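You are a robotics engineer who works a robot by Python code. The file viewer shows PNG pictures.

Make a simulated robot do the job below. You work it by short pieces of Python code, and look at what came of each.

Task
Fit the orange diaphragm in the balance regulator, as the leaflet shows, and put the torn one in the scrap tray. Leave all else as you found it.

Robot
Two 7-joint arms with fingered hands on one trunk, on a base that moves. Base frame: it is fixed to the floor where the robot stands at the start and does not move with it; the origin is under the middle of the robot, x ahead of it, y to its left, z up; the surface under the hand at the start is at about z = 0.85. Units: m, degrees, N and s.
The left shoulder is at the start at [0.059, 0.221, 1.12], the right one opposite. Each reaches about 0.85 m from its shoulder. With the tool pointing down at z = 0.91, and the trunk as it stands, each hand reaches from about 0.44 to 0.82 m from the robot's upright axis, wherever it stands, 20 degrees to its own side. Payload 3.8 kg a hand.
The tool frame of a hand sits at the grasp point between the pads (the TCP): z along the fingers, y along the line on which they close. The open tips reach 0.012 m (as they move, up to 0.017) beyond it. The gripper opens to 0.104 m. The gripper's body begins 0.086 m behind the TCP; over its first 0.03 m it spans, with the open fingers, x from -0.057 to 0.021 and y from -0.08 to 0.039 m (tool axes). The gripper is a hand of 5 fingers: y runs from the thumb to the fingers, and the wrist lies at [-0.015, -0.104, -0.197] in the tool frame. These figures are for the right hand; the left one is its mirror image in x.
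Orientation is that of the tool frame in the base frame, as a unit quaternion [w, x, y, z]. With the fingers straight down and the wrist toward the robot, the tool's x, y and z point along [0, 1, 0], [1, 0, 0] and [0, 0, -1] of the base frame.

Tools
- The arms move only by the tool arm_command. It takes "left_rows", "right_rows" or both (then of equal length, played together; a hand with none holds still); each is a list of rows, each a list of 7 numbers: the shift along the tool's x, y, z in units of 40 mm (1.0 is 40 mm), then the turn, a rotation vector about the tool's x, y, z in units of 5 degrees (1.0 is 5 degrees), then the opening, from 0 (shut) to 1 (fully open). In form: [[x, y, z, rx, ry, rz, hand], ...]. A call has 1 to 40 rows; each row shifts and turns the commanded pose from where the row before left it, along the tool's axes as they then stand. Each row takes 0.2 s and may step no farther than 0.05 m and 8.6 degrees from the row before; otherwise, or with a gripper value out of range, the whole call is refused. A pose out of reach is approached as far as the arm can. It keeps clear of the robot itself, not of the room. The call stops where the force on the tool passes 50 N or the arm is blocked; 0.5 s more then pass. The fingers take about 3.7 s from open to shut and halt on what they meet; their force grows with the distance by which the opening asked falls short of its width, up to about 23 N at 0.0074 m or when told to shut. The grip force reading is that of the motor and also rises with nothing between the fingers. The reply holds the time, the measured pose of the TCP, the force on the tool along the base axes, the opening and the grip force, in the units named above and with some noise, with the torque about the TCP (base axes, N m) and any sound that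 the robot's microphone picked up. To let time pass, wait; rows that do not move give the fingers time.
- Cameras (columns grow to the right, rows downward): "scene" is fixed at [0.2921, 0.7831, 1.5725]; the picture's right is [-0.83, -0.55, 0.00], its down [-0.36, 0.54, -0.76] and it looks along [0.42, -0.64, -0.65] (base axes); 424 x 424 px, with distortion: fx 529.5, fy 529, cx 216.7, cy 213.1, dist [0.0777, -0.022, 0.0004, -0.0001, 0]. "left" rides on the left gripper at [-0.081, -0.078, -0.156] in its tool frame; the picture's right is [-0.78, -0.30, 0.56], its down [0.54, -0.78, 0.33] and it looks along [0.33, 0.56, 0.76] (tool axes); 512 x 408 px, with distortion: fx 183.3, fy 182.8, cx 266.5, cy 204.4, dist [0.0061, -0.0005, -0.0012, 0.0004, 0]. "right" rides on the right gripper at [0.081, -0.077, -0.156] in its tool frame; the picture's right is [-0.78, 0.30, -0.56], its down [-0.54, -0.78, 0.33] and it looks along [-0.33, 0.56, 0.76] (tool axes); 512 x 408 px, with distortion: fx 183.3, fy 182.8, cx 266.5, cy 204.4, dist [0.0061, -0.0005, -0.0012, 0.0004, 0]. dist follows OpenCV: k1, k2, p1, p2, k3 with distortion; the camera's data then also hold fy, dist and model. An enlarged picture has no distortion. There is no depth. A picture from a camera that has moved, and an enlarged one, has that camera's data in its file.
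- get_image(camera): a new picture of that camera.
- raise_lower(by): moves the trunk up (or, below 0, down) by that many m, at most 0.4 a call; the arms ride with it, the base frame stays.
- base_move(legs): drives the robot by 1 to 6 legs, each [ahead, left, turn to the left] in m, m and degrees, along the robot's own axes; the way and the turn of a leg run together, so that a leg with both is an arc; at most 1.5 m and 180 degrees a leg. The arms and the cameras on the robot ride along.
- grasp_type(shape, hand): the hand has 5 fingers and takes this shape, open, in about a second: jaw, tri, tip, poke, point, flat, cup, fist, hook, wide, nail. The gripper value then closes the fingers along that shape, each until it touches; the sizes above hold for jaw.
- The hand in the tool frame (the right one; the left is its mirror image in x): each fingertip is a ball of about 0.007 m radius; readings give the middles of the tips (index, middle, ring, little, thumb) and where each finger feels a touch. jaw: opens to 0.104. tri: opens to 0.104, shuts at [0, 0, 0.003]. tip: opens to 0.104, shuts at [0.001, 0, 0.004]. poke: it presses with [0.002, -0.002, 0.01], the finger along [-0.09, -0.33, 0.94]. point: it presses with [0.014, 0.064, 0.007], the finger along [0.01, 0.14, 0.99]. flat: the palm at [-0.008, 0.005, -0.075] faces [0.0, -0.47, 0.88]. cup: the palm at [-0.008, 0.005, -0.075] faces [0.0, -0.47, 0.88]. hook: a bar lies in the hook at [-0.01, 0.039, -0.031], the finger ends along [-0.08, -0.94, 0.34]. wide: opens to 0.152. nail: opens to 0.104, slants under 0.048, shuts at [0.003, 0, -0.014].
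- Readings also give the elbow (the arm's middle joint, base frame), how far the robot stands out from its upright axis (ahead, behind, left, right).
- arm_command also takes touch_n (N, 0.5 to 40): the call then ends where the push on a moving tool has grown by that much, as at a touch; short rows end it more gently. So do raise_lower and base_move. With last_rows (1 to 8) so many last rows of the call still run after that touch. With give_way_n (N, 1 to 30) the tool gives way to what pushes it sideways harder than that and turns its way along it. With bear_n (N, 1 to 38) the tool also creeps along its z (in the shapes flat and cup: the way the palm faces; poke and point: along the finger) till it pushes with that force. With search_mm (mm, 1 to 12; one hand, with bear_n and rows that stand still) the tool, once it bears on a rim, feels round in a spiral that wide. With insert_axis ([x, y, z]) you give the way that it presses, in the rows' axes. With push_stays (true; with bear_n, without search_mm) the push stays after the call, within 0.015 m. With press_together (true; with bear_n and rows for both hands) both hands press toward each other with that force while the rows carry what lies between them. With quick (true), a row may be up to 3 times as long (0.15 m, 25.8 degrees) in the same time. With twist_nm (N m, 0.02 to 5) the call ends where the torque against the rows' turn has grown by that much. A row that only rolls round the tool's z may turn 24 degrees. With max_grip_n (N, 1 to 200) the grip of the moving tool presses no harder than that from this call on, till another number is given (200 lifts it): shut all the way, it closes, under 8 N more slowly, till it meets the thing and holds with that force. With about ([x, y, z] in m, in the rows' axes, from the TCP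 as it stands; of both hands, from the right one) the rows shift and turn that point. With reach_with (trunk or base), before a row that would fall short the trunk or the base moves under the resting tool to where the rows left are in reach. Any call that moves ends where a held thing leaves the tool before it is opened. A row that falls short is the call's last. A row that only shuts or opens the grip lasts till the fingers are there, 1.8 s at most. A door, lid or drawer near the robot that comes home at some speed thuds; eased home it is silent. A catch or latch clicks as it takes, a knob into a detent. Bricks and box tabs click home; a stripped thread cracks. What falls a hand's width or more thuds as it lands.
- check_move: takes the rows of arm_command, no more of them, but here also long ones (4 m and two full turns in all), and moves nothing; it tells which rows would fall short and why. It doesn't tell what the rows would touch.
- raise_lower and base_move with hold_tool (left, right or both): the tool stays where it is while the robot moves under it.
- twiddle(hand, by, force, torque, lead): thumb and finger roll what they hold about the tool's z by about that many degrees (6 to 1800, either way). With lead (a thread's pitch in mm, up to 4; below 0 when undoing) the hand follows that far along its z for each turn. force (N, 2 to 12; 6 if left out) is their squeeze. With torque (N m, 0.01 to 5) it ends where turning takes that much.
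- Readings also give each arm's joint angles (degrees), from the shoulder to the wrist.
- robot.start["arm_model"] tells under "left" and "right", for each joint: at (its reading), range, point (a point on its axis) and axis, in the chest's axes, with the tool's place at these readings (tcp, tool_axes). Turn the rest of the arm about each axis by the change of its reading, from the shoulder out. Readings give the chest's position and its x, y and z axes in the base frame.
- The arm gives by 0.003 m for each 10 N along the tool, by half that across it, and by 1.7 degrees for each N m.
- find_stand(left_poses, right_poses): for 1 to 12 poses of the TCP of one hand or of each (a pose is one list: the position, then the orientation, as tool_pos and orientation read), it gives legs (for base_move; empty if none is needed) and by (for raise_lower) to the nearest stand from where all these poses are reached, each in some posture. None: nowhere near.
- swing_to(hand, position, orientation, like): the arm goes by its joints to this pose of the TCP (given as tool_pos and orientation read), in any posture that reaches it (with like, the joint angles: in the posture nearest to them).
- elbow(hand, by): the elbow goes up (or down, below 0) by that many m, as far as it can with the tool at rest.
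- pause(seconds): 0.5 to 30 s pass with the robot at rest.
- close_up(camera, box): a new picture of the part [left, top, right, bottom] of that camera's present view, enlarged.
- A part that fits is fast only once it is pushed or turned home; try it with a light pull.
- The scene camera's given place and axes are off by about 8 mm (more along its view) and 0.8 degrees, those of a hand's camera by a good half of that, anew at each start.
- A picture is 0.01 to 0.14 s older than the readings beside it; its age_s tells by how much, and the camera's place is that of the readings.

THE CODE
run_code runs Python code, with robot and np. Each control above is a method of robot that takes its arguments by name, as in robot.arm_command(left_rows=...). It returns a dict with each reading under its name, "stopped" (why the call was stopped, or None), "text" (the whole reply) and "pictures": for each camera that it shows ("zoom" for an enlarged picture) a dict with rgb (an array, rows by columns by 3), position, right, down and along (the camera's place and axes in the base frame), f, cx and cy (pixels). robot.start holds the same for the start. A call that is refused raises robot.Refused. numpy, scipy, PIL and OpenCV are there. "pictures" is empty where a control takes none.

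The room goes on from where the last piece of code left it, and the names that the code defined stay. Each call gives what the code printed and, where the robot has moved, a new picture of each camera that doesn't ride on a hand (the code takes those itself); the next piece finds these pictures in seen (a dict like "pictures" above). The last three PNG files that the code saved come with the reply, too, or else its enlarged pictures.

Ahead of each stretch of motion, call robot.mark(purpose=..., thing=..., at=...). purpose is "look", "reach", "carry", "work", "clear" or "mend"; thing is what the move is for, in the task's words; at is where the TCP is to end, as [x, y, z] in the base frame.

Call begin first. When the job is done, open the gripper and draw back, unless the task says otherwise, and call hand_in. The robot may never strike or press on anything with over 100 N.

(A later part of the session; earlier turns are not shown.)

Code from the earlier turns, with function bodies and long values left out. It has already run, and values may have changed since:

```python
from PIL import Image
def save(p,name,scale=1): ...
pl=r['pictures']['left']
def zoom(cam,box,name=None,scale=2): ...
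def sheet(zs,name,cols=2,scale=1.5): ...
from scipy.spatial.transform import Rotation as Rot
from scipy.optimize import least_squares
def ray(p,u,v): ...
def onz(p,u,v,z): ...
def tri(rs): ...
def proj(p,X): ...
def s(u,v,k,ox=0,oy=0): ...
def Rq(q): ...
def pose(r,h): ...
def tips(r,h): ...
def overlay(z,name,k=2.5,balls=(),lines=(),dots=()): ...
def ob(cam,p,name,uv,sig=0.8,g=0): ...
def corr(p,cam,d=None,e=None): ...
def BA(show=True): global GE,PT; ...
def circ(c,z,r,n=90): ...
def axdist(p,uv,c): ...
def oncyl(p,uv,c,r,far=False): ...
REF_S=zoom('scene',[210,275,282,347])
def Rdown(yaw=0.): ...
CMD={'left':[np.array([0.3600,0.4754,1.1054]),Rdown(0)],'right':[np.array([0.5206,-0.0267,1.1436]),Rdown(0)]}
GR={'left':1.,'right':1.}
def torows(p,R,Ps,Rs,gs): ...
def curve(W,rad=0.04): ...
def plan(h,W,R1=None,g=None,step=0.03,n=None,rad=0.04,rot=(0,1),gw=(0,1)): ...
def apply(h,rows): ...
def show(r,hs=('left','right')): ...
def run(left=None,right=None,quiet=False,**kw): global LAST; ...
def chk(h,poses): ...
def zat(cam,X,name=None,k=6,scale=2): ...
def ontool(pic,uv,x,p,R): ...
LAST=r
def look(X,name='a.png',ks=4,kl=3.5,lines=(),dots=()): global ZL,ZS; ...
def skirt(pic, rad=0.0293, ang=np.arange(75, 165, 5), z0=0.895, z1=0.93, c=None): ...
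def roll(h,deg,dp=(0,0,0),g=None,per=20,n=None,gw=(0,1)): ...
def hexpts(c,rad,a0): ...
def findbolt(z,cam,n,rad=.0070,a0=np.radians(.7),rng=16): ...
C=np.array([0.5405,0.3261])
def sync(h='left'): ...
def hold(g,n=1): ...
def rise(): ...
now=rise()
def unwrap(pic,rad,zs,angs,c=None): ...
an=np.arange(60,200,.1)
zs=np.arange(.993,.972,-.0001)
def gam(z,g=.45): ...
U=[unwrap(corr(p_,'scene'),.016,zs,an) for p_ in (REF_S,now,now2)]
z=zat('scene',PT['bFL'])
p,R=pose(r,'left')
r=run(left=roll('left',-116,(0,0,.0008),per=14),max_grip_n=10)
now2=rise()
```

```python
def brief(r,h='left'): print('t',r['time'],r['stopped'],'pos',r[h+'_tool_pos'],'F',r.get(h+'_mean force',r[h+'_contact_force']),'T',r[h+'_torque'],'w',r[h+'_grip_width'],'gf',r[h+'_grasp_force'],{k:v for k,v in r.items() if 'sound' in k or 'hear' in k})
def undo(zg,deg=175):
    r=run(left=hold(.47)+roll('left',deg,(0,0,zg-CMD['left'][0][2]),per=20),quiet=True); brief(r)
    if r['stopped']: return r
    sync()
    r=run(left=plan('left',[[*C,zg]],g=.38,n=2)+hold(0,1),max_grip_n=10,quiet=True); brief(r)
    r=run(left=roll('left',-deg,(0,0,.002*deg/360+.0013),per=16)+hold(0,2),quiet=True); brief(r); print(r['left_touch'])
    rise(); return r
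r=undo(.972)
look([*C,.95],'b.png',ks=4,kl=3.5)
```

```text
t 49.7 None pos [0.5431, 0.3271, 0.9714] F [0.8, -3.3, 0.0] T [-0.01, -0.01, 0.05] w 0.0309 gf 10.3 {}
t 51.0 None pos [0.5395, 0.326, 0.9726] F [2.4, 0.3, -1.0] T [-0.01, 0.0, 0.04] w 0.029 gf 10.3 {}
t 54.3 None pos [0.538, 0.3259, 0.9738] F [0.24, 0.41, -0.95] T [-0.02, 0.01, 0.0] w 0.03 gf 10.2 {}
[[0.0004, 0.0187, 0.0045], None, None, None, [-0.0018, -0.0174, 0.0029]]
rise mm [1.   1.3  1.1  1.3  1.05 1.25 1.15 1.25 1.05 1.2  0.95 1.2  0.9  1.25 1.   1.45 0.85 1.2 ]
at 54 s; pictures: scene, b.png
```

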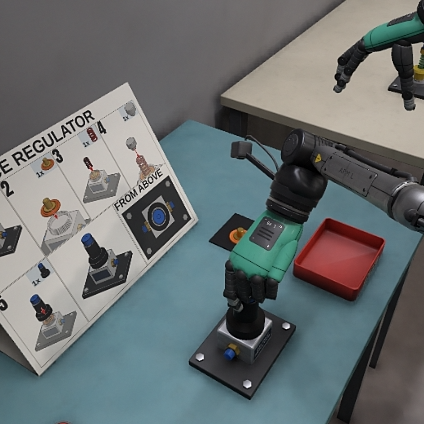

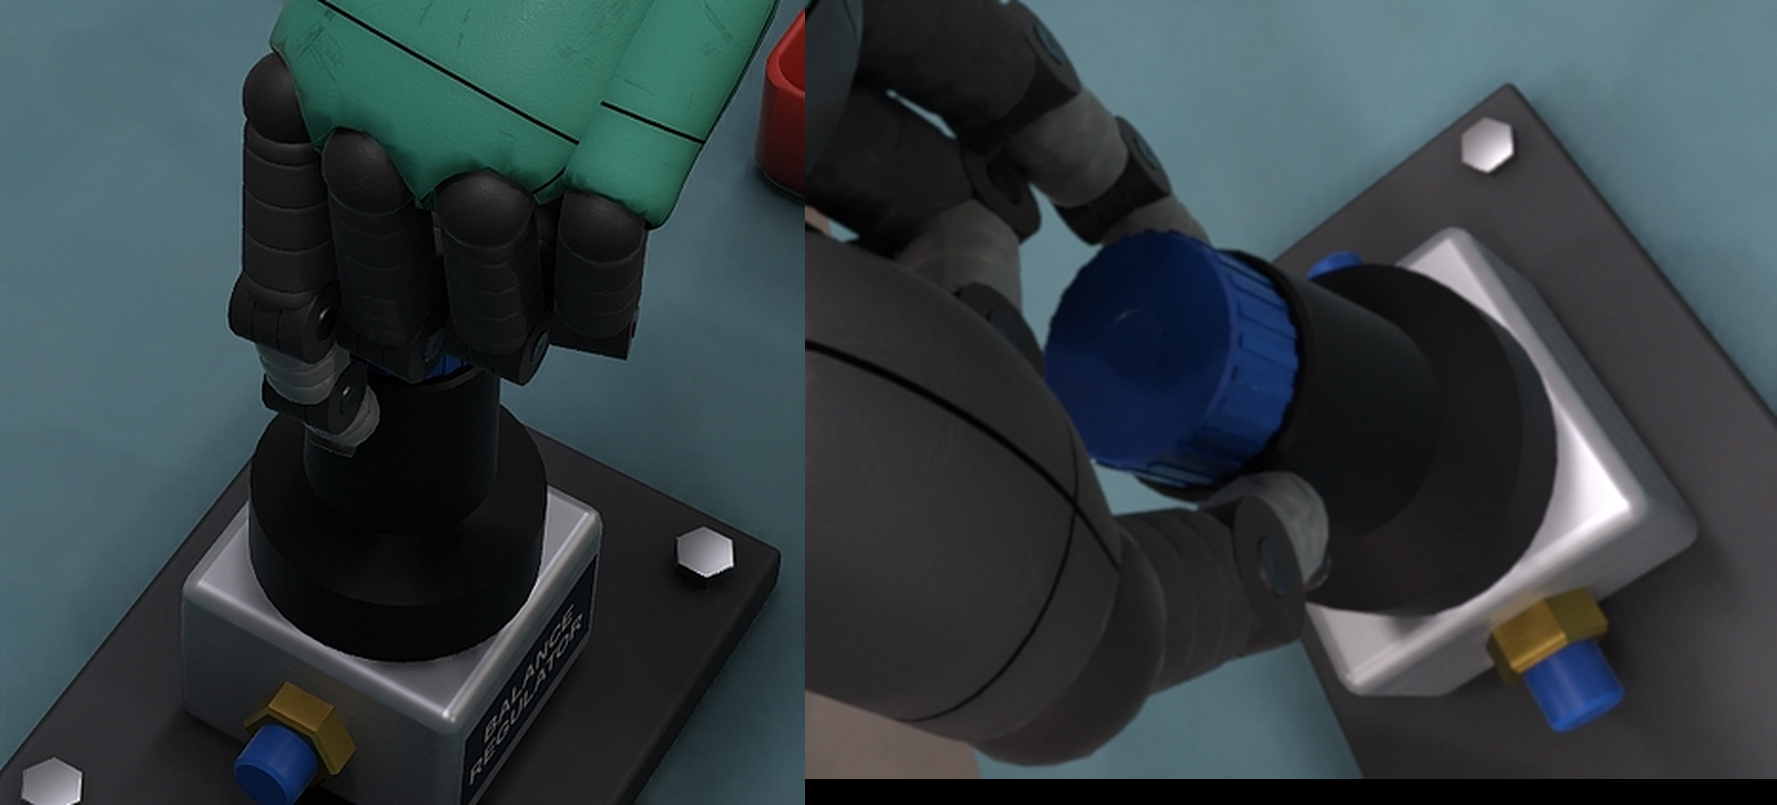

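```python
def undo(zg,deg=175,back=None,dp=(0,0)):
    back=deg if back is None else back
    GR['left']=.47
    rows=hold(.47)+roll('left',back,(dp[0],dp[1],zg-CMD['left'][0][2]),g=.47,per=20)
    assert all(abs(x[6]-.47)<1e-9 for x in rows)
    r=run(left=rows,quiet=True); brief(r)
    if r['stopped']: return r
    rise(); sync()
    r=run(left=plan('left',[[*C,zg]],g=.38,n=2)+hold(0,1),max_grip_n=10,quiet=True); brief(r)
    r=run(left=roll('left',-deg,(0,0,.002*deg/360+.002),g=0,per=16)+hold(0,2),quiet=True); brief(r); print(r['left_touch'])
    rise(); return r
r=undo(.972,dp=(.002,0))
look([*C,.95],'b.png',ks=4,kl=3.5)
```

```text
t 58.3 None pos [0.5398, 0.3263, 0.9732] F [0.3, -1.0, 0.6] T [0.02, -0.02, 0.01] w 0.0479 gf 0.1 {}
rise mm [0.95 1.1  0.95 1.1  0.85 1.15 1.   1.2  1.1  1.15 0.9  1.2  0.95 1.25 1.1  1.15 0.9  1.2 ]
t 60.0 None pos [0.5404, 0.3253, 0.9723] F [0.5, -1.4, -0.4] T [-0.01, 0.01, -0.01] w 0.0306 gf 9.7 {}
t 63.6 None pos [0.5395, 0.3272, 0.9734] F [-3.11, 0.34, -0.8] T [-0.02, -0.01, -0.06] w 0.0283 gf 9.9 {}
[[-0.001, 0.0169, 0.0036], None, None, None, [0.0016, -0.0189, 0.0028]]
rise mm [ 1.8   2.1   1.9   2.1   1.75  2.    1.85  0.3   0.05  0.2   0.    0.25 -0.15  0.15  0.    2.2   1.75  2.  ]
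at 64 s; pictures: scene, b.png
```

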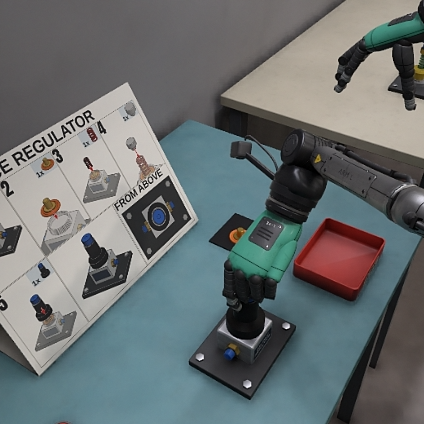

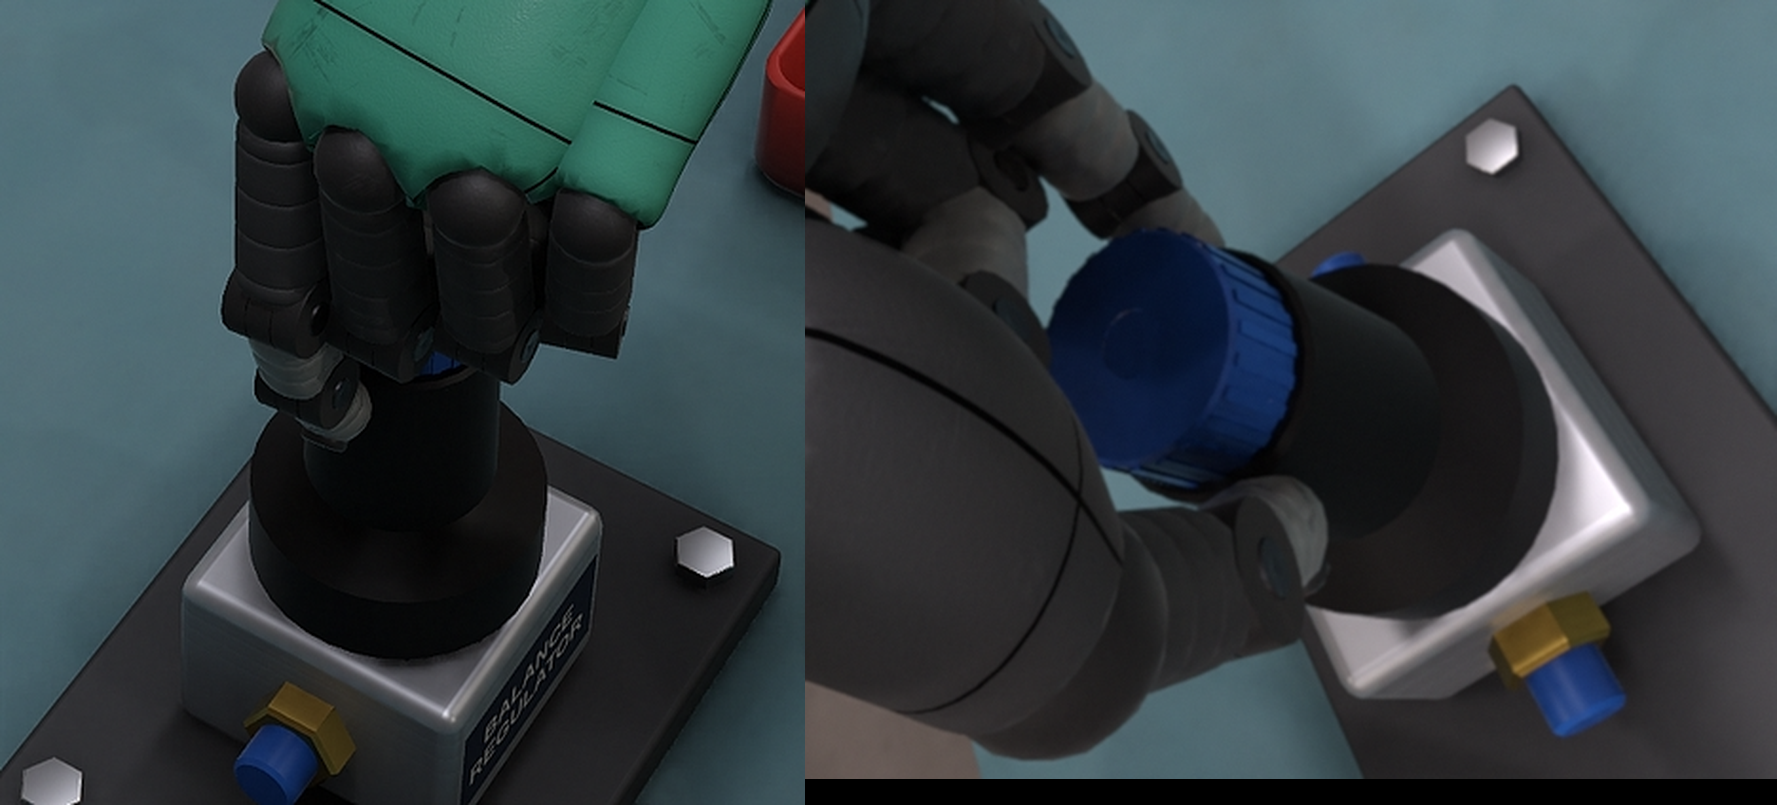

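```python
def rise():
    global RISE
    now=zoom('scene',[210,275,282,347]); an_=np.r_[60:100:4,146:186:4]
    a=skirt(corr(REF_S,'scene'),ang=an_); b=skirt(corr(now,'scene'),ang=an_,z0=ZMIN); RISE=np.median(b-a)
    print('rise mm %.2f'%(RISE*1000),np.round((b-a)*1000,1)); return now
ZMIN=.9075
def undo(zg,deg=175,back=None,dp=(0,0)):
    back=deg if back is None else back
    GR['left']=.47
    rows=hold(.47)+roll('left',back,(dp[0],dp[1],zg-CMD['left'][0][2]),g=.47,per=20)
    r=run(left=rows,quiet=True); brief(r)
    if r['stopped']: return r
    rise(); sync()
    r=run(left=plan('left',[[*C,zg]],g=.38,n=2)+hold(0,1),max_grip_n=10,quiet=True); brief(r)
    r=run(left=roll('left',-deg,(0,0,.002*deg/360+.003),g=0,per=16)+hold(0,2),quiet=True); brief(r); print(r['left_touch'])
    rise(); return r
r=undo(.9725)
look([*C,.94],'b.png',ks=4,kl=3.5)
```

```text
t 67.5 None pos [0.5422, 0.3261, 0.9708] F [0.0, -0.4, 0.2] T [-0.01, 0.01, 0.03] w 0.0475 gf 0.0 {}
rise mm 1.98 [2.5 1.9 2.  2.2 1.9 1.9 1.8 2.  1.9 1.7 2.  2.1 2.  2.1 2.2 1.7 2.1 1.9 2.1 2.8]
t 69.2 None pos [0.5384, 0.3261, 0.9738] F [-0.6, -1.1, -0.6] T [-0.03, 0.02, -0.03] w 0.0332 gf 10.0 {}
t 72.6 None pos [0.54, 0.3272, 0.9757] F [1.12, 1.41, -1.47] T [0.02, -0.02, -0.02] w 0.0317 gf 10.1 {}
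[[-0.0005, 0.018, 0.0037], None, None, None, [-0.0012, -0.0188, 0.0023]]
rise mm 3.00 [3.4 3.1 2.9 3.1 3.  3.  3.  2.8 3.  2.9 3.2 3.1 2.8 3.1 3.  2.7 2.6 2.8 3.1 3.4]
at 73 s; pictures: scene, b.png
```

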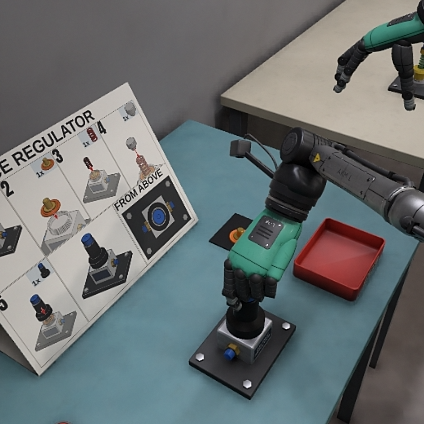

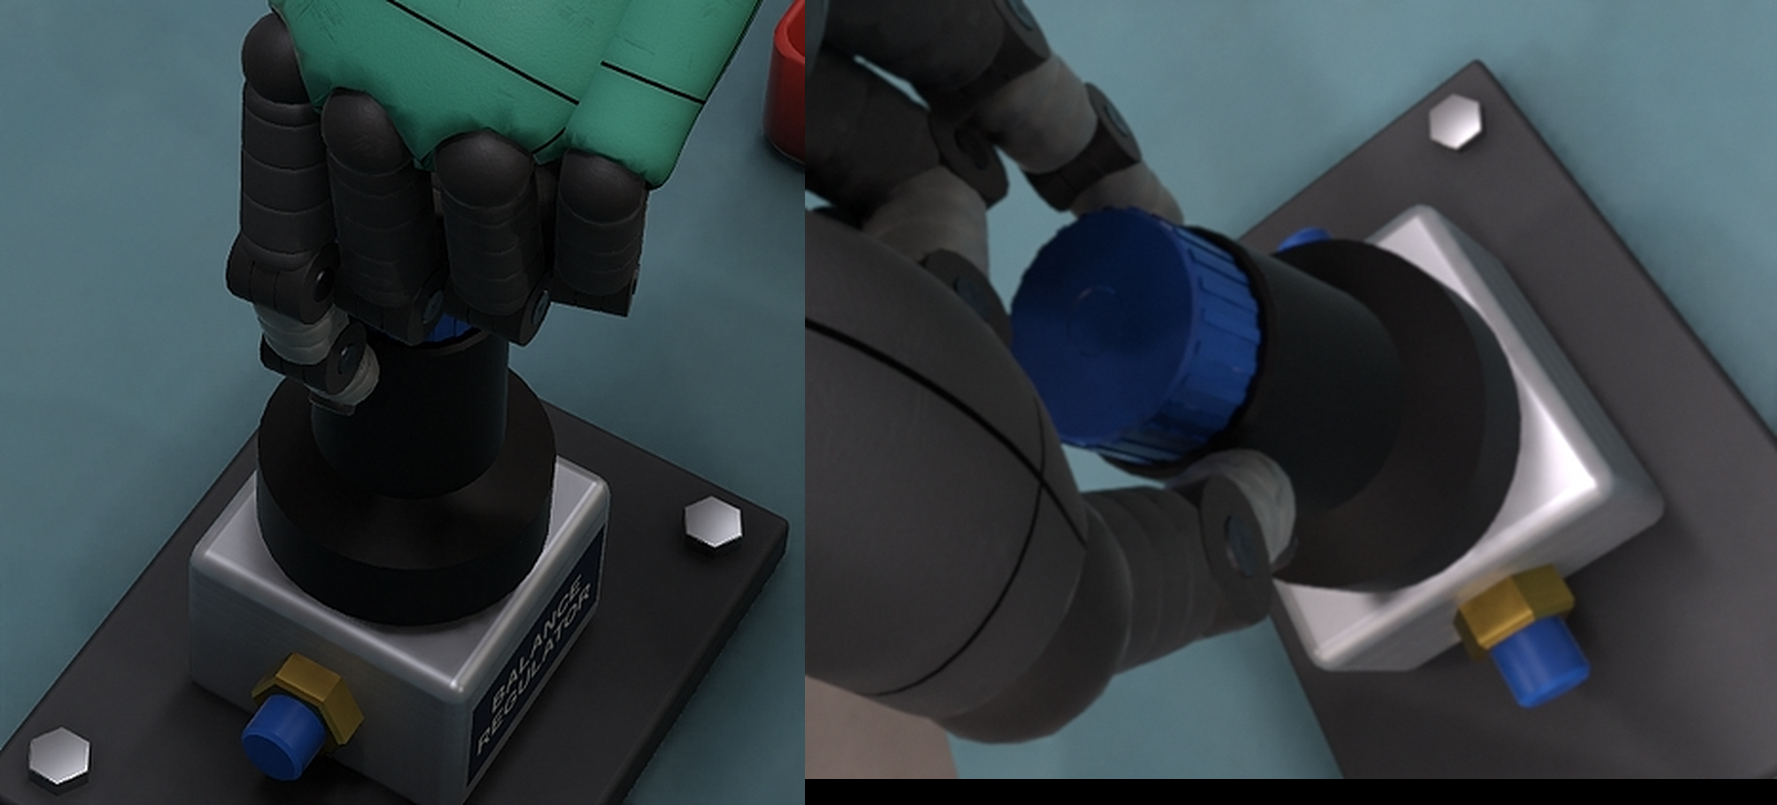

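```python
import time
def camM(p):
    M=np.stack([p['right'],p['down'],p['along']],1); U,_,V=np.linalg.svd(M); return U@V
Rt0=np.array(robot.start['chest axes']).T@np.array(robot.start['arm_model']['left']['tool_axes']).T
U_,_,V_=np.linalg.svd(Rt0); Rt0=U_@V_; print(Rt0)
CT_R=Rt0.T@camM(pl); CT_p=Rt0.T@(pl['position']-np.array([0.35995,0.4754,1.10545]))
def tcp_of(p):
    R=camM(p)@CT_R.T; return p['position']-R@CT_p,R
def tcp(n=3,verbose=False):
    a=[tcp_of(robot.get_image(camera='left')['pictures']['left']) for i in range(n)]
    if verbose: print([x[0] for x in a])
    return np.mean([x[0] for x in a[-2:]],0),a[-1][1]
def sync(h='left'): CMD[h][0]=tcp(verbose=True)[0]
print(tcp(verbose=True))
r=undo(.9735,dp=(.0015,0))
look([*C,.94],'b.png',ks=4,kl=3.5)
```

```text
[[ 0.0007  1.     -0.    ]
 [ 1.     -0.0007 -0.0004]
 [-0.0004  0.     -1.    ]]
[array([0.5387, 0.3278, 0.9764]), array([0.5387, 0.3278, 0.9764]), array([0.5387, 0.3278, 0.9764])]
(array([0.5387, 0.3278, 0.9764]), array([[-0.9956,  0.0929,  0.0101],
       [ 0.093 ,  0.9957,  0.0042],
       [-0.0097,  0.0052, -0.9999]]))
t 76.2 None pos [0.5411, 0.327, 0.9736] F [-0.8, 0.4, 0.6] T [0.01, 0.05, -0.01] w 0.0487 gf 0.1 {}
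rise mm 2.98 [3.3 3.1 3.  3.  2.9 3.  2.9 2.9 3.  3.  3.1 3.1 2.9 3.2 3.1 2.8 2.7 2.8 3.1 3.4]
[array([0.5418, 0.3251, 0.9745]), array([0.5418, 0.3251, 0.9745]), array([0.5418, 0.3251, 0.9745])]
t 78.3 None pos [0.5394, 0.3273, 0.9739] F [0.2, 0.0, 0.2] T [-0.02, -0.02, 0.01] w 0.0344 gf 9.8 {}
t 81.7 None pos [0.5399, 0.3261, 0.9759] F [1.15, -1.5, -2.57] T [0.0, -0.01, -0.05] w 0.0333 gf 10.1 {}
[[-0.0015, 0.0178, 0.0038], None, None, None, [0.0029, -0.0191, 0.0028]]
rise mm 3.95 [4.1 4.  3.8 4.1 4.  3.9 3.9 3.9 3.9 4.  4.1 4.  4.  4.1 4.2 3.8 3.8 3.4 3.9 4. ]
at 82 s; pictures: scene, b.png
```

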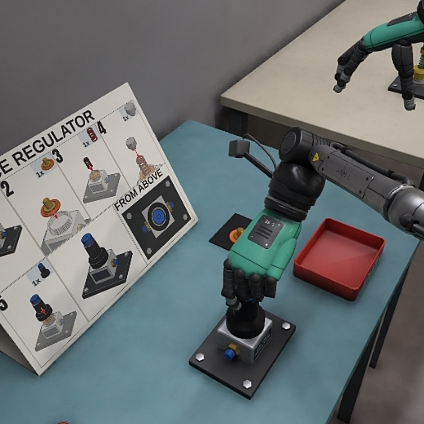

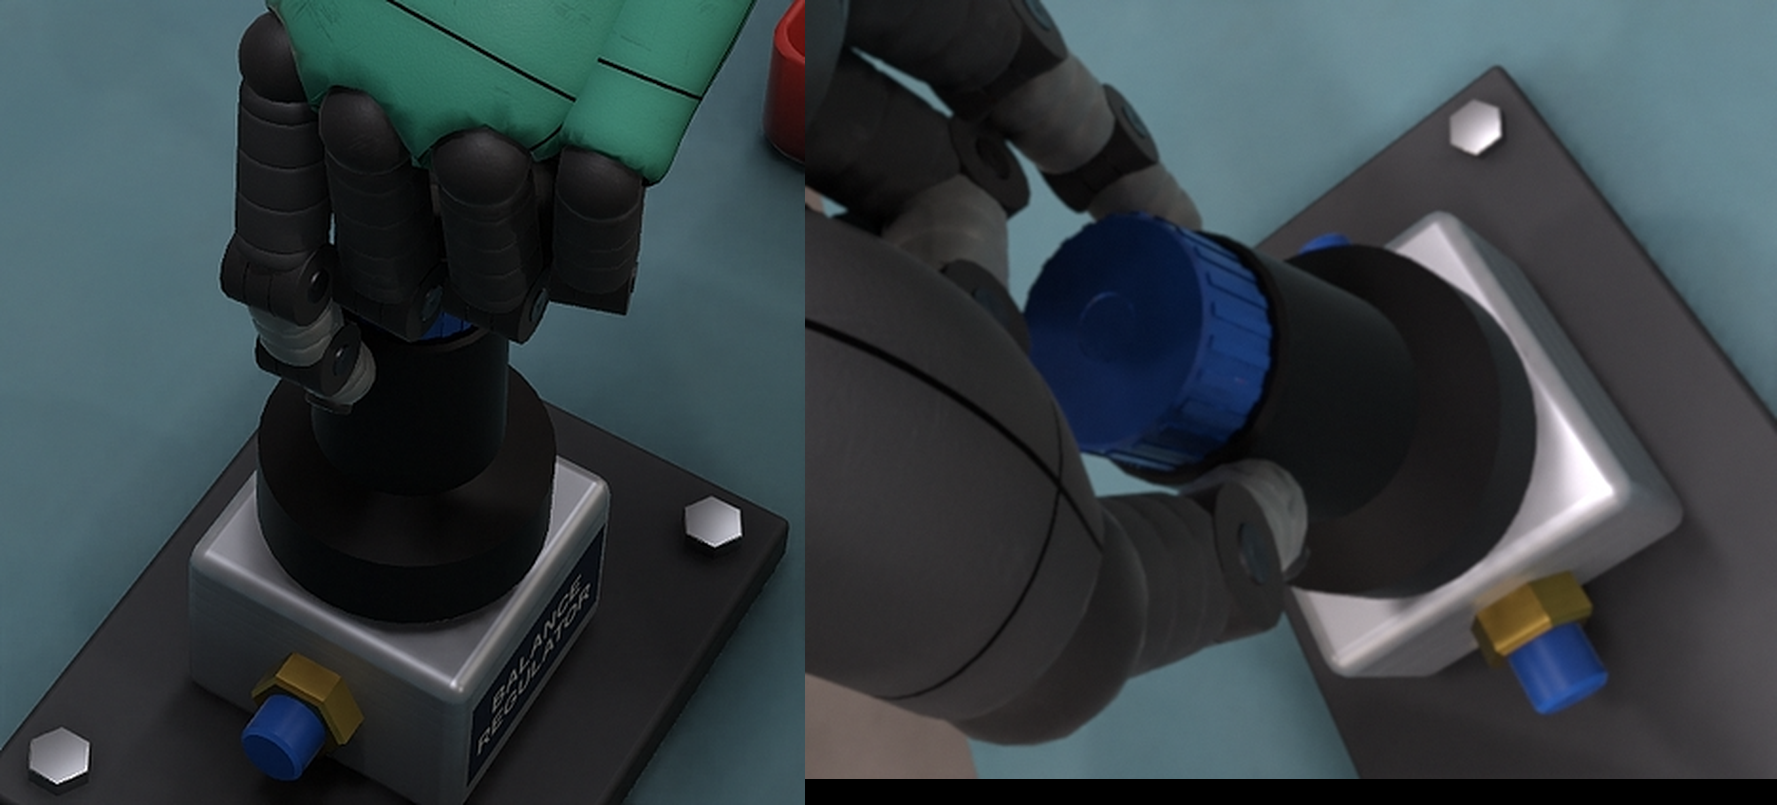

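```python
LOG=[]
def cmp_():
    p,R=pose(LAST,'left'); q,Q=tcp(1); d=R.T@(q-p); w=np.degrees(Rot.from_matrix(R.T@Q).as_rotvec()); LOG.append(np.r_[d,w]); print('cam-reading',d*1000,w); return p,q
def sync(h='left'):
    p,q=cmp_(); CMD[h][0]=(CMD[h][0]+p+q)/3
cmp_()
r=undo(.9745)
cmp_()
look([*C,.94],'b.png',ks=4,kl=3.5)
```

```text
cam-reading [-0.1584  0.2674  1.7569] [-0.1714 -0.181   0.0544]
t 85.4 None pos [0.5401, 0.326, 0.9748] F [-1.2, -0.4, 0.4] T [0.03, 0.01, -0.02] w 0.0489 gf 0.1 {}
rise mm 3.95 [4.3 4.  3.9 4.  4.  3.9 3.8 3.9 3.9 4.  4.1 4.1 4.  4.1 4.1 3.8 3.9 3.5 4.  4.2]
cam-reading [ 2.3576 -0.6619 -0.0338] [-0.0121 -0.1022 -0.0259]
t 86.9 None pos [0.5389, 0.3263, 0.9743] F [-0.4, -1.7, 0.4] T [-0.02, 0.01, 0.0] w 0.0334 gf 10.3 {}
t 90.3 None pos [0.54, 0.3262, 0.9765] F [2.79, -1.29, -2.42] T [0.0, -0.04, -0.03] w 0.0319 gf 9.8 {}
[[-0.0025, 0.0176, 0.0043], None, None, None, [0.0001, -0.0192, 0.0029]]
rise mm 4.90 [5.3 5.  5.  4.9 4.9 5.  4.8 4.9 4.9 4.9 5.  5.1 4.9 5.  5.1 4.8 4.9 4.8 4.9 5.5]
cam-reading [ 1.8889  1.3777 -0.2834] [-0.0593  0.0731 -0.0054]
at 90 s; pictures: scene, b.png
```

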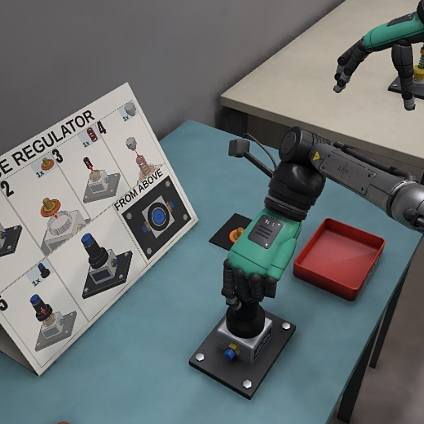

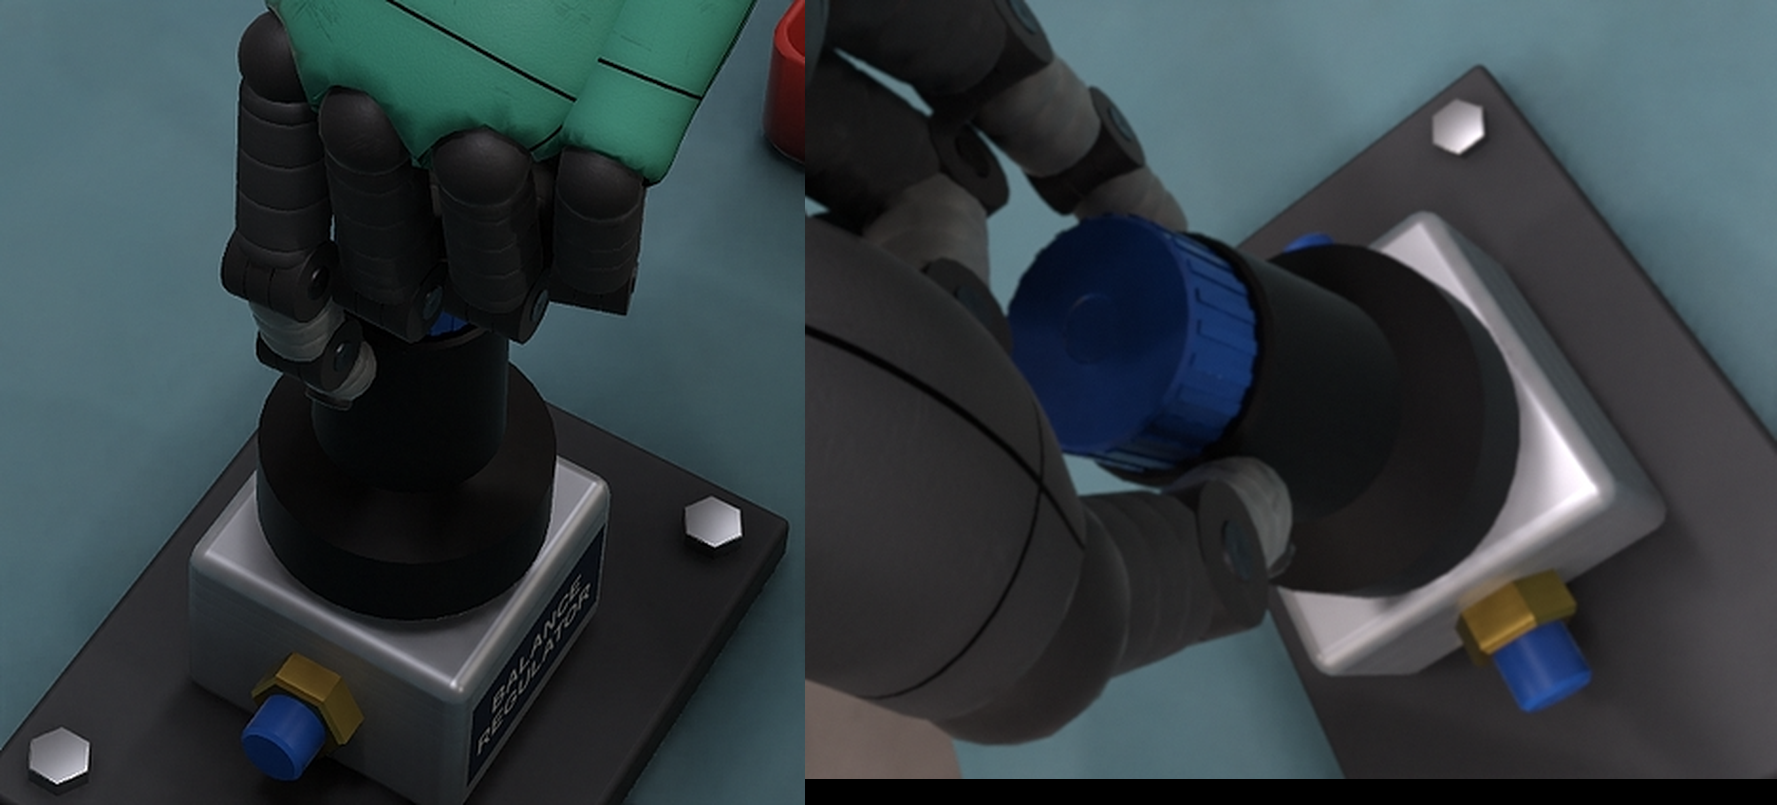

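```python
OFF=[]
def sync(h='left'):
    p,q=cmp_(); OFF.append(np.r_[p-CMD[h][0],q-CMD[h][0]]); print('reading-cmd, cam-cmd',OFF[-1]*1000)
prev=RISE
r=undo(.9755)
cmp_(); print('gain',RISE-prev)
look([*C,.94],'b.png',ks=4,kl=3.5)
```

```text
t 94.5 None pos [0.5406, 0.3261, 0.9735] F [0.6, 0.2, -0.3] T [0.05, -0.01, 0.01] w 0.0481 gf 0.0 {}
rise mm 4.90 [5.3 5.  4.9 4.9 4.9 5.  4.8 4.9 4.9 4.9 5.  5.2 4.9 5.1 5.1 4.9 4.9 4.8 4.9 5.6]
cam-reading [-0.4204  2.1062 -0.6567] [-0.1574 -0.1568  0.0485]
reading-cmd, cam-cmd [ 0.1     0.     -2.     -0.3269 -2.1049 -1.3433]
t 96.6 None pos [0.5409, 0.3259, 0.9732] F [-0.01, -0.02, 0.01] T [0.02, 0.0, -0.01] w 0.0315 gf 10.1 {}
t 100.2 None pos [0.539, 0.3277, 0.9782] F [-0.32, -0.22, -0.3] T [-0.03, 0.01, 0.03] w 0.0292 gf 10.5 {}
[[-0.0002, 0.0178, 0.0043], None, None, None, [-0.0012, -0.018, 0.0032]]
rise mm 7.15 [7.1 7.  6.6 7.  6.9 6.9 7.  6.9 7.  7.  7.3 7.3 7.3 7.3 7.6 7.3 7.4 7.7 7.7 8.6]
cam-reading [ 1.924  -0.8506 -0.921 ] [-0.056  0.039 -0.063]
gain 0.002249999999999752
at 100 s; pictures: scene, b.png
```

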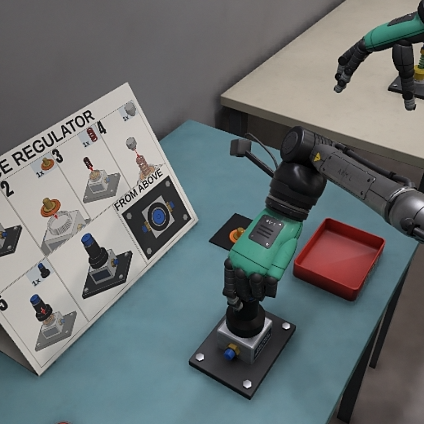

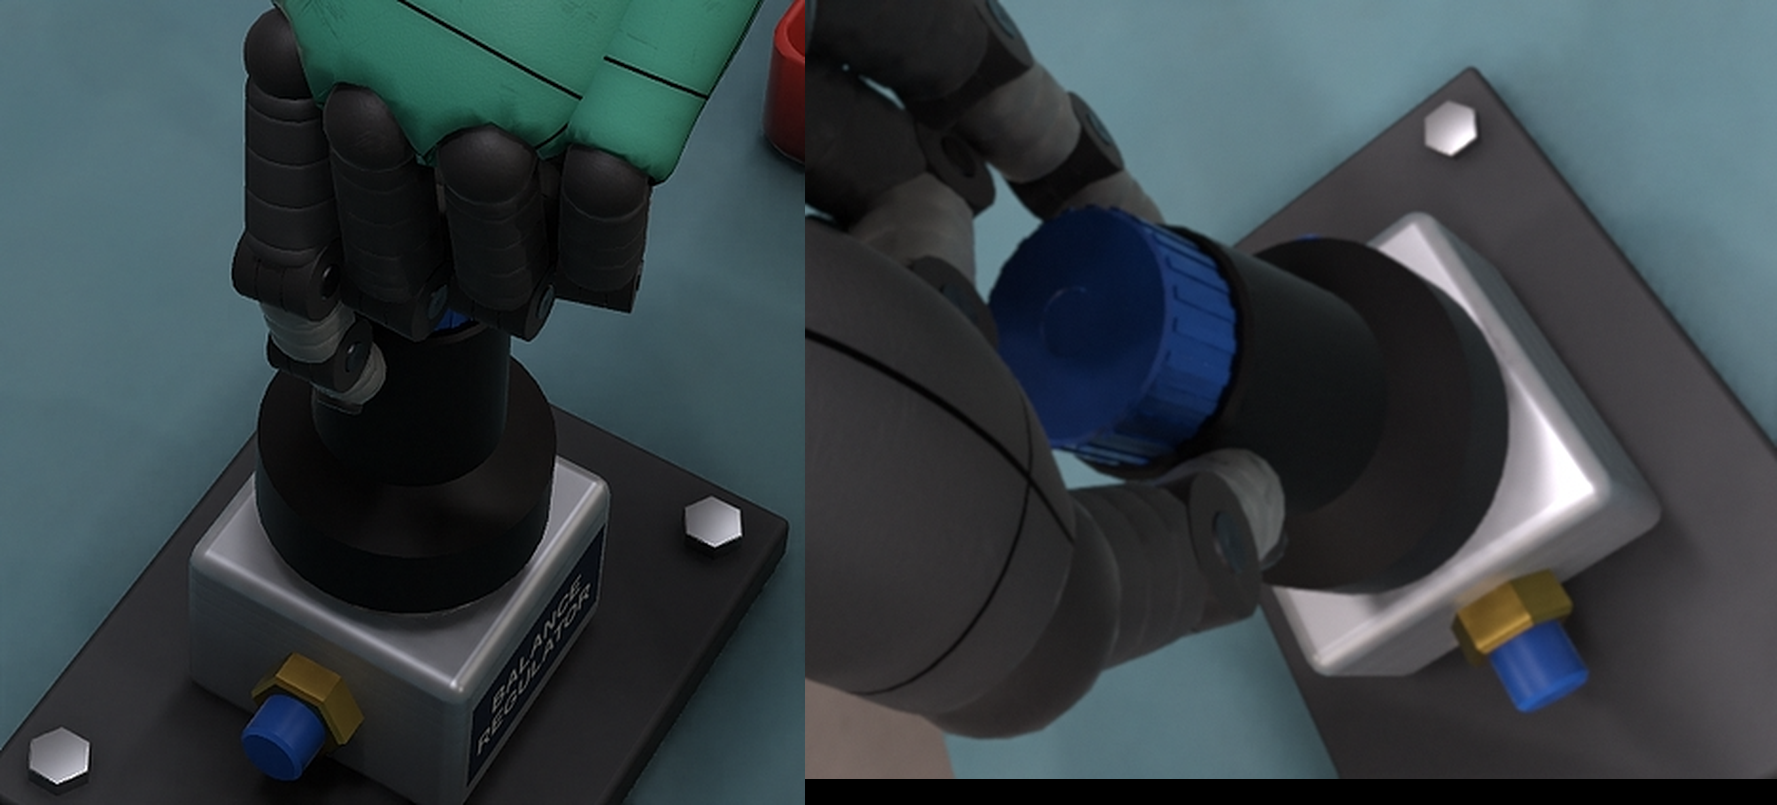

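```python
print(CMD['left'][0])
BON_Z0=CMD['left'][0][2]-(.9063+RISE)  # commanded TCP above the skirt's lower edge
rows=plan('left',[[*C,1.060]],step=.012)
t=robot.check_move(left_rows=rows)['text']; print(t)
if 'every row' in t:
    robot.mark(purpose='carry',thing='bonnet of the balance regulator',at=[0.53,0.48,0.916])
    r=run(left=rows,touch_n=5); sync()
    look([*C,.96],'b.png',ks=3.5,kl=3)
```

```text
[0.5405 0.3261 0.9795]
every row is in reach
left fingertips at the last pose, as now bent (base frame): [[0.541, 0.349, 1.054], [0.53, 0.325, 1.117], [0.513, 0.325, 1.124], [0.501, 0.325, 1.129], [0.537, 0.304, 1.055]]
stopped: None
time: 103.9
left_tool_pos: [0.539, 0.327, 1.0594]
left_orientation: [0.003, 0.048, 0.999, 0.001]
left_contact_force: [0.1, 0.0, -0.7]
left_torque: [-0.04, -0.03, 0.0]
left_grip_width: 0.0284
left_grasp_force: 10.5
left_shape: tip
left_fingertips: [[-0.0002, 0.0195, 0.0035], [0.0076, -0.0016, -0.0585], [0.0252, -0.004, -0.0665], [0.0365, -0.005, -0.0705], [0.0005, -0.0212, 0.003]]
left_touch: [[0.0004, 0.0143, 0.0046], -, -, -, [-0.0004, -0.0164, 0.0043]]
left_joint angles: [-32.8, 139.2, 47.3, 92.1, 91.6, -101.4, 119.1]
left joints allow a turn about the tool's z of: [210.0, -30.0]
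chest position: [0.0191, -0.0002, 1.1285]
cmd [array([0.5405, 0.3261, 1.06  ])]
cam-reading [1.6737 1.5857 1.6656] [-0.0258  0.0116 -0.0245]
reading-cmd, cam-cmd [-1.5     0.9    -0.6    -3.0038  2.6417 -2.2718]
at 104 s; pictures: scene, b.png
```

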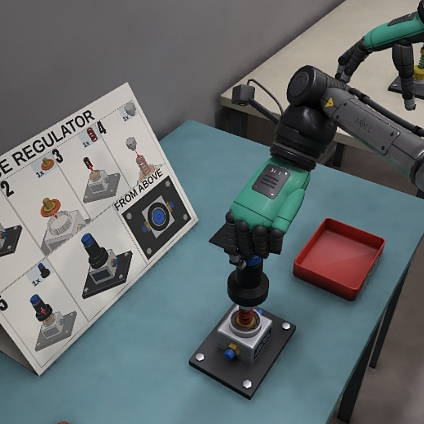

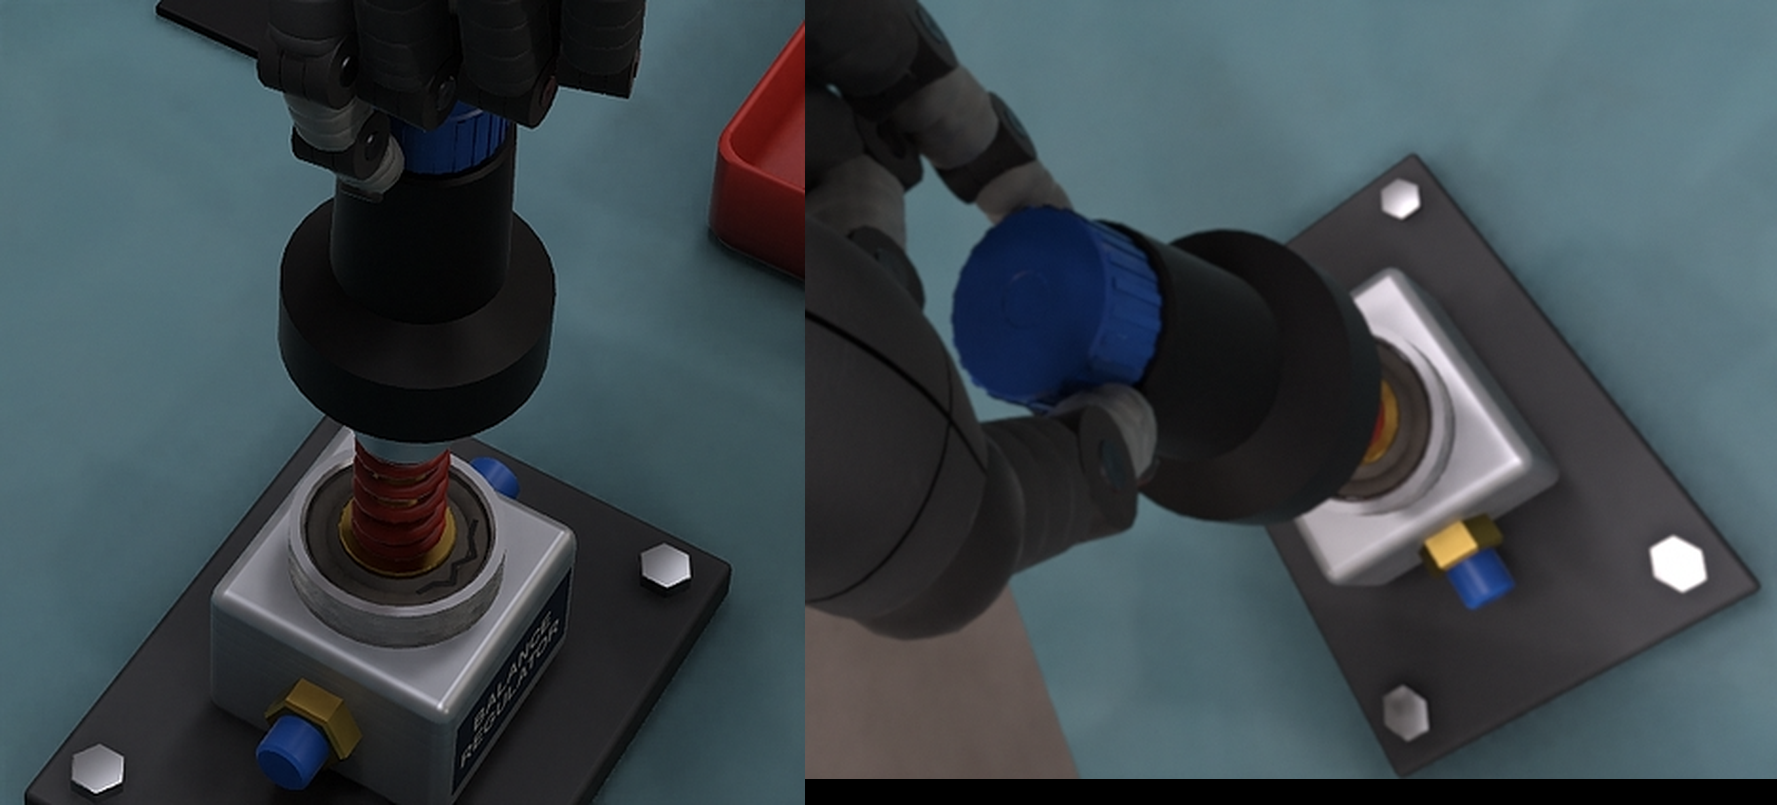

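```python
E=np.zeros(6)
def fixcam(names=('bFL','bFR','bNL','bNR'),verbose=True,thr=.45):
    # refine the hand camera's present pose from the plate's bolts
    global E
    p0=robot.get_image(camera='left')['pictures']['left']; q0=corr(p0,'left'); ob_=[]
    for n in names:
        u,v=proj(q0,PT[n])[0]
        if not(5<u<507 and 5<v<403): continue
        z=zat('left',PT[n]); uv,sc,d=findbolt(z,'left',n,.0068,rng=22)
        if verbose: print(' ',n,round(float(sc),2),d)
        if sc>thr: ob_.append((z,n,uv))
    def f(e): return np.r_[np.ravel([(proj(corr(z,'left',None,e),PT[n])[0]-uv)/.6 for z,n,uv in ob_]),e/np.r_[[.001]*3,[.0015]*3]]
    so=least_squares(f,np.zeros(6),x_scale=.001); E=so.x
    p,R=tcp_of(p0); Rw=Rot.from_rotvec(E[3:]).as_matrix(); p=q0['position']+E[:3]+Rw@(p-q0['position']); R=Rw@R
    if verbose: print('n',len(ob_),'cost %.1f'%so.cost,'E',E*1000,'tcp',p,'cmd',CMD['left'][0],'read',LAST['left_tool_pos'])
    return p,R
def look(X,name='a.png',ks=4,kl=3.5,lines=(),dots=(),gamma=1):
    global ZS,ZL
    ZS=corr(zat('scene',X,k=ks),'scene'); ZL=corr(zat('left',X,k=kl),'left',None,E); draw(name,lines,dots,gamma)
def draw(name,lines=(),dots=(),gamma=1):
    a=overlay({**ZS,**gam(ZS,gamma)},None,2,lines=lines,dots=dots)['rgb']; b=overlay({**ZL,**gam(ZL,gamma)},None,2,lines=lines,dots=dots)['rgb']
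    S=np.zeros((max(a.shape[0],b.shape[0]),a.shape[1]+b.shape[1],3),np.uint8); S[:a.shape[0],:a.shape[1]]=a; S[:b.shape[0],a.shape[1]:]=b
    Image.fromarray(S).save(name)
TP,TRr=fixcam()
BON=[(0,.0293),(.0178,.0293),(.027,.0188),(.068,.0182),(.0844,.0157)]
def body(prof,x):
    Rb=Rot.from_rotvec([x[3],x[4],0]).as_matrix()
    return [np.array(x[:3])+circ((0,0),h,rad)@Rb.T for h,rad in prof]
overlay({**corr(REF_S,'scene'),**gam(REF_S,.6)},'b.png',2,lines=body(BON,[*C,.9063,0,0]))
look([*C,1.02],'a.png',ks=4,kl=4,lines=body(BON,[*C,.984,0,0]),gamma=.6)
```

```text
bFL 0.79 [-4.75  0.75]
  bFR 1.06 [-7.5  -1.25]
  bNL 0.02 [-21.5  -18.25]
  bNR 0.84 [-5.5  -2.75]
n 3 cost 2.0 E [ 1.0593 -0.8371  0.8386 -0.5432 -0.6724  0.2086] tcp [0.5386 0.3278 1.0585] cmd [0.5405 0.3261 1.06  ] read [0.539, 0.327, 1.0594]
at 104 s; pictures: b.png, a.png
```

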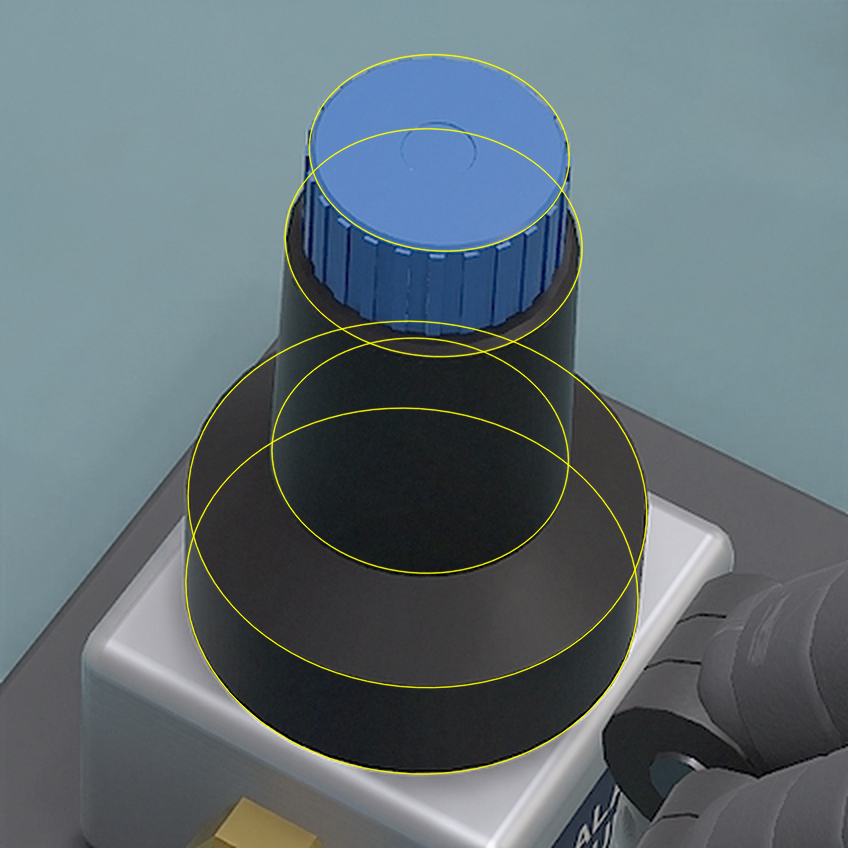

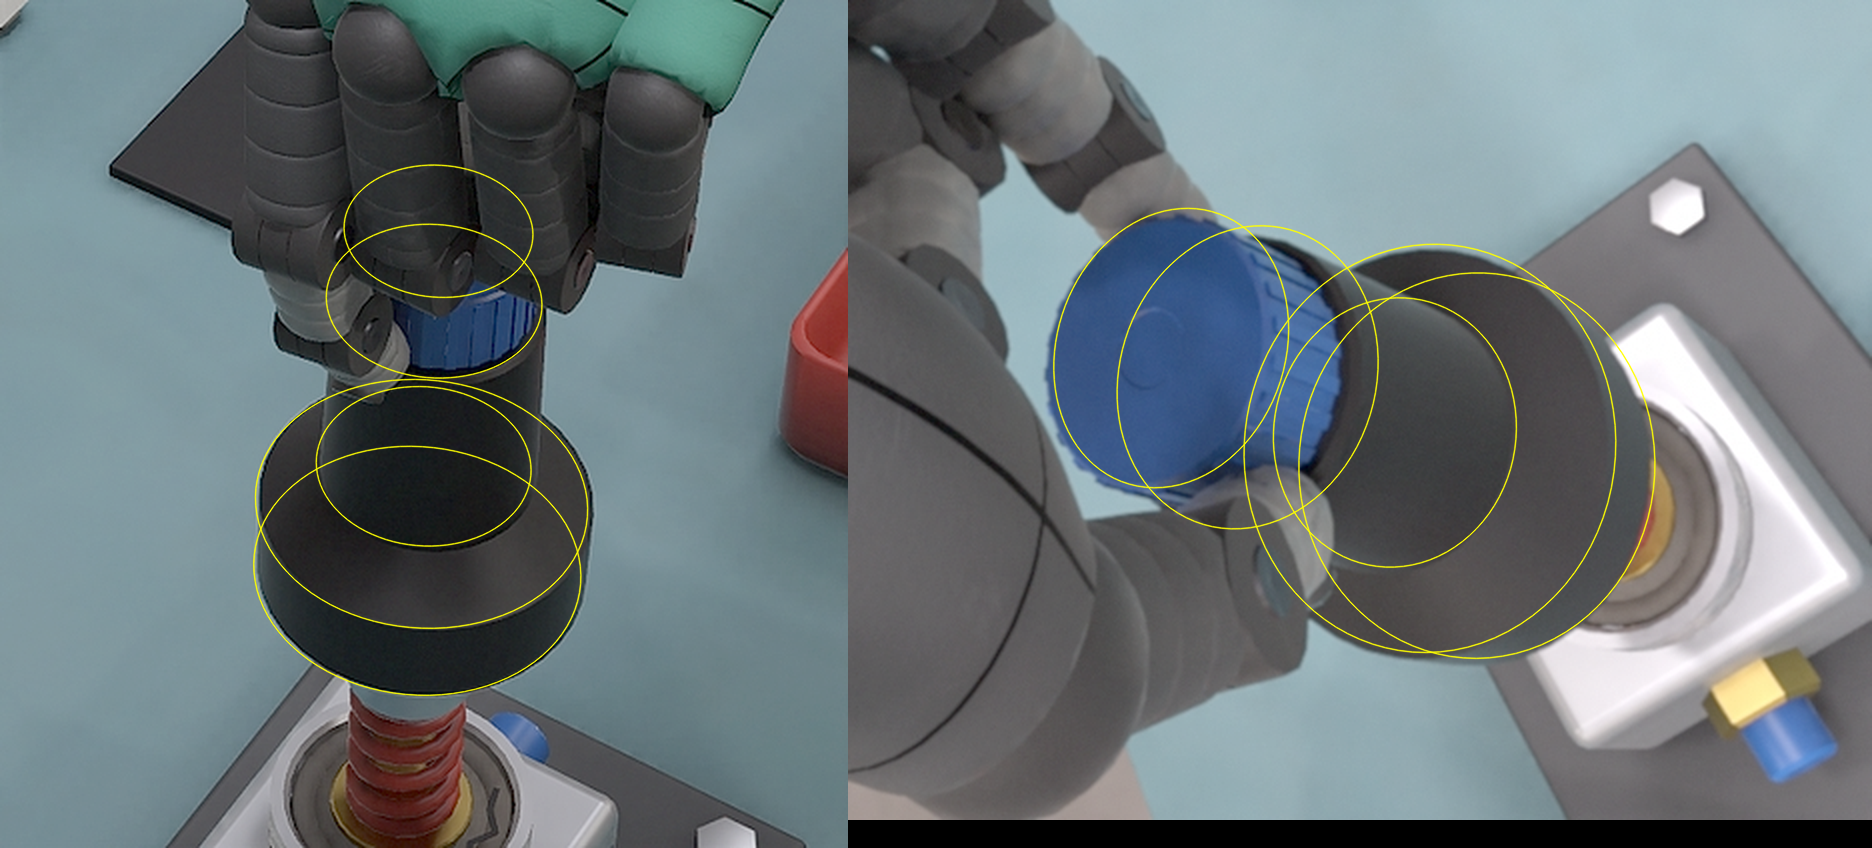

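```python
PB=np.array([0.62,0.47]); YAW=-10
robot.mark(purpose='carry',thing='bonnet of the balance regulator',at=[0.62,0.47,0.927])
rows=plan('left',[[*PB,1.06],[*PB,.940]],R1=Rdown(YAW),step=.022,rad=.07,rot=(0,.9))
t=robot.check_move(left_rows=rows)['text']; print(len(rows),t)
assert 'every row' in t
r=run(left=rows); sync(); E=np.zeros(6)
look([*PB,.89],'a.png',ks=4,kl=4,lines=body(BON,[*PB,.864,0,0]),gamma=.6)
STK_S=zat('scene',[*C,.935],'b.png',scale=2.5)
```

```text
20 every row is in reach
left fingertips at the last pose, as now bent (base frame): [[0.639, 0.467, 0.936], [0.619, 0.479, 0.998], [0.62, 0.496, 1.005], [0.621, 0.508, 1.01], [0.599, 0.475, 0.936]]
stopped: None
time: 108.2
left_tool_pos: [0.6197, 0.4702, 0.939]
left_orientation: [0.003, 0.765, 0.643, 0.002]
left_contact_force: [-0.2, 0.4, -0.8]
left_torque: [0.01, 0.02, -0.02]
left_grip_width: 0.0284
left_grasp_force: 9.8
left_shape: tip
left_fingertips: [[-0.0002, 0.0201, 0.004], [0.0076, -0.0016, -0.0585], [0.0252, -0.004, -0.0665], [0.0365, -0.005, -0.0705], [0.0003, -0.021, 0.003]]
left_touch: [[0.0004, 0.0153, 0.004], -, -, -, [-0.0006, -0.0161, 0.0044]]
left_joint angles: [-52.3, 114.2, 52.1, 71.1, 112.5, -45.6, -13.1]
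left joints allow a turn about the tool's z of: [40.0, -120.0]
chest position: [0.0191, -0.0001, 1.1285]
cmd [array([0.62, 0.47, 0.94])]
cam-reading [-0.2089  1.386   0.3844] [-0.1618 -0.0572  0.0393]
reading-cmd, cam-cmd [-0.3     0.2    -1.      1.032  -0.245  -1.3743]
at 108 s; pictures: scene, a.png, b.png
```

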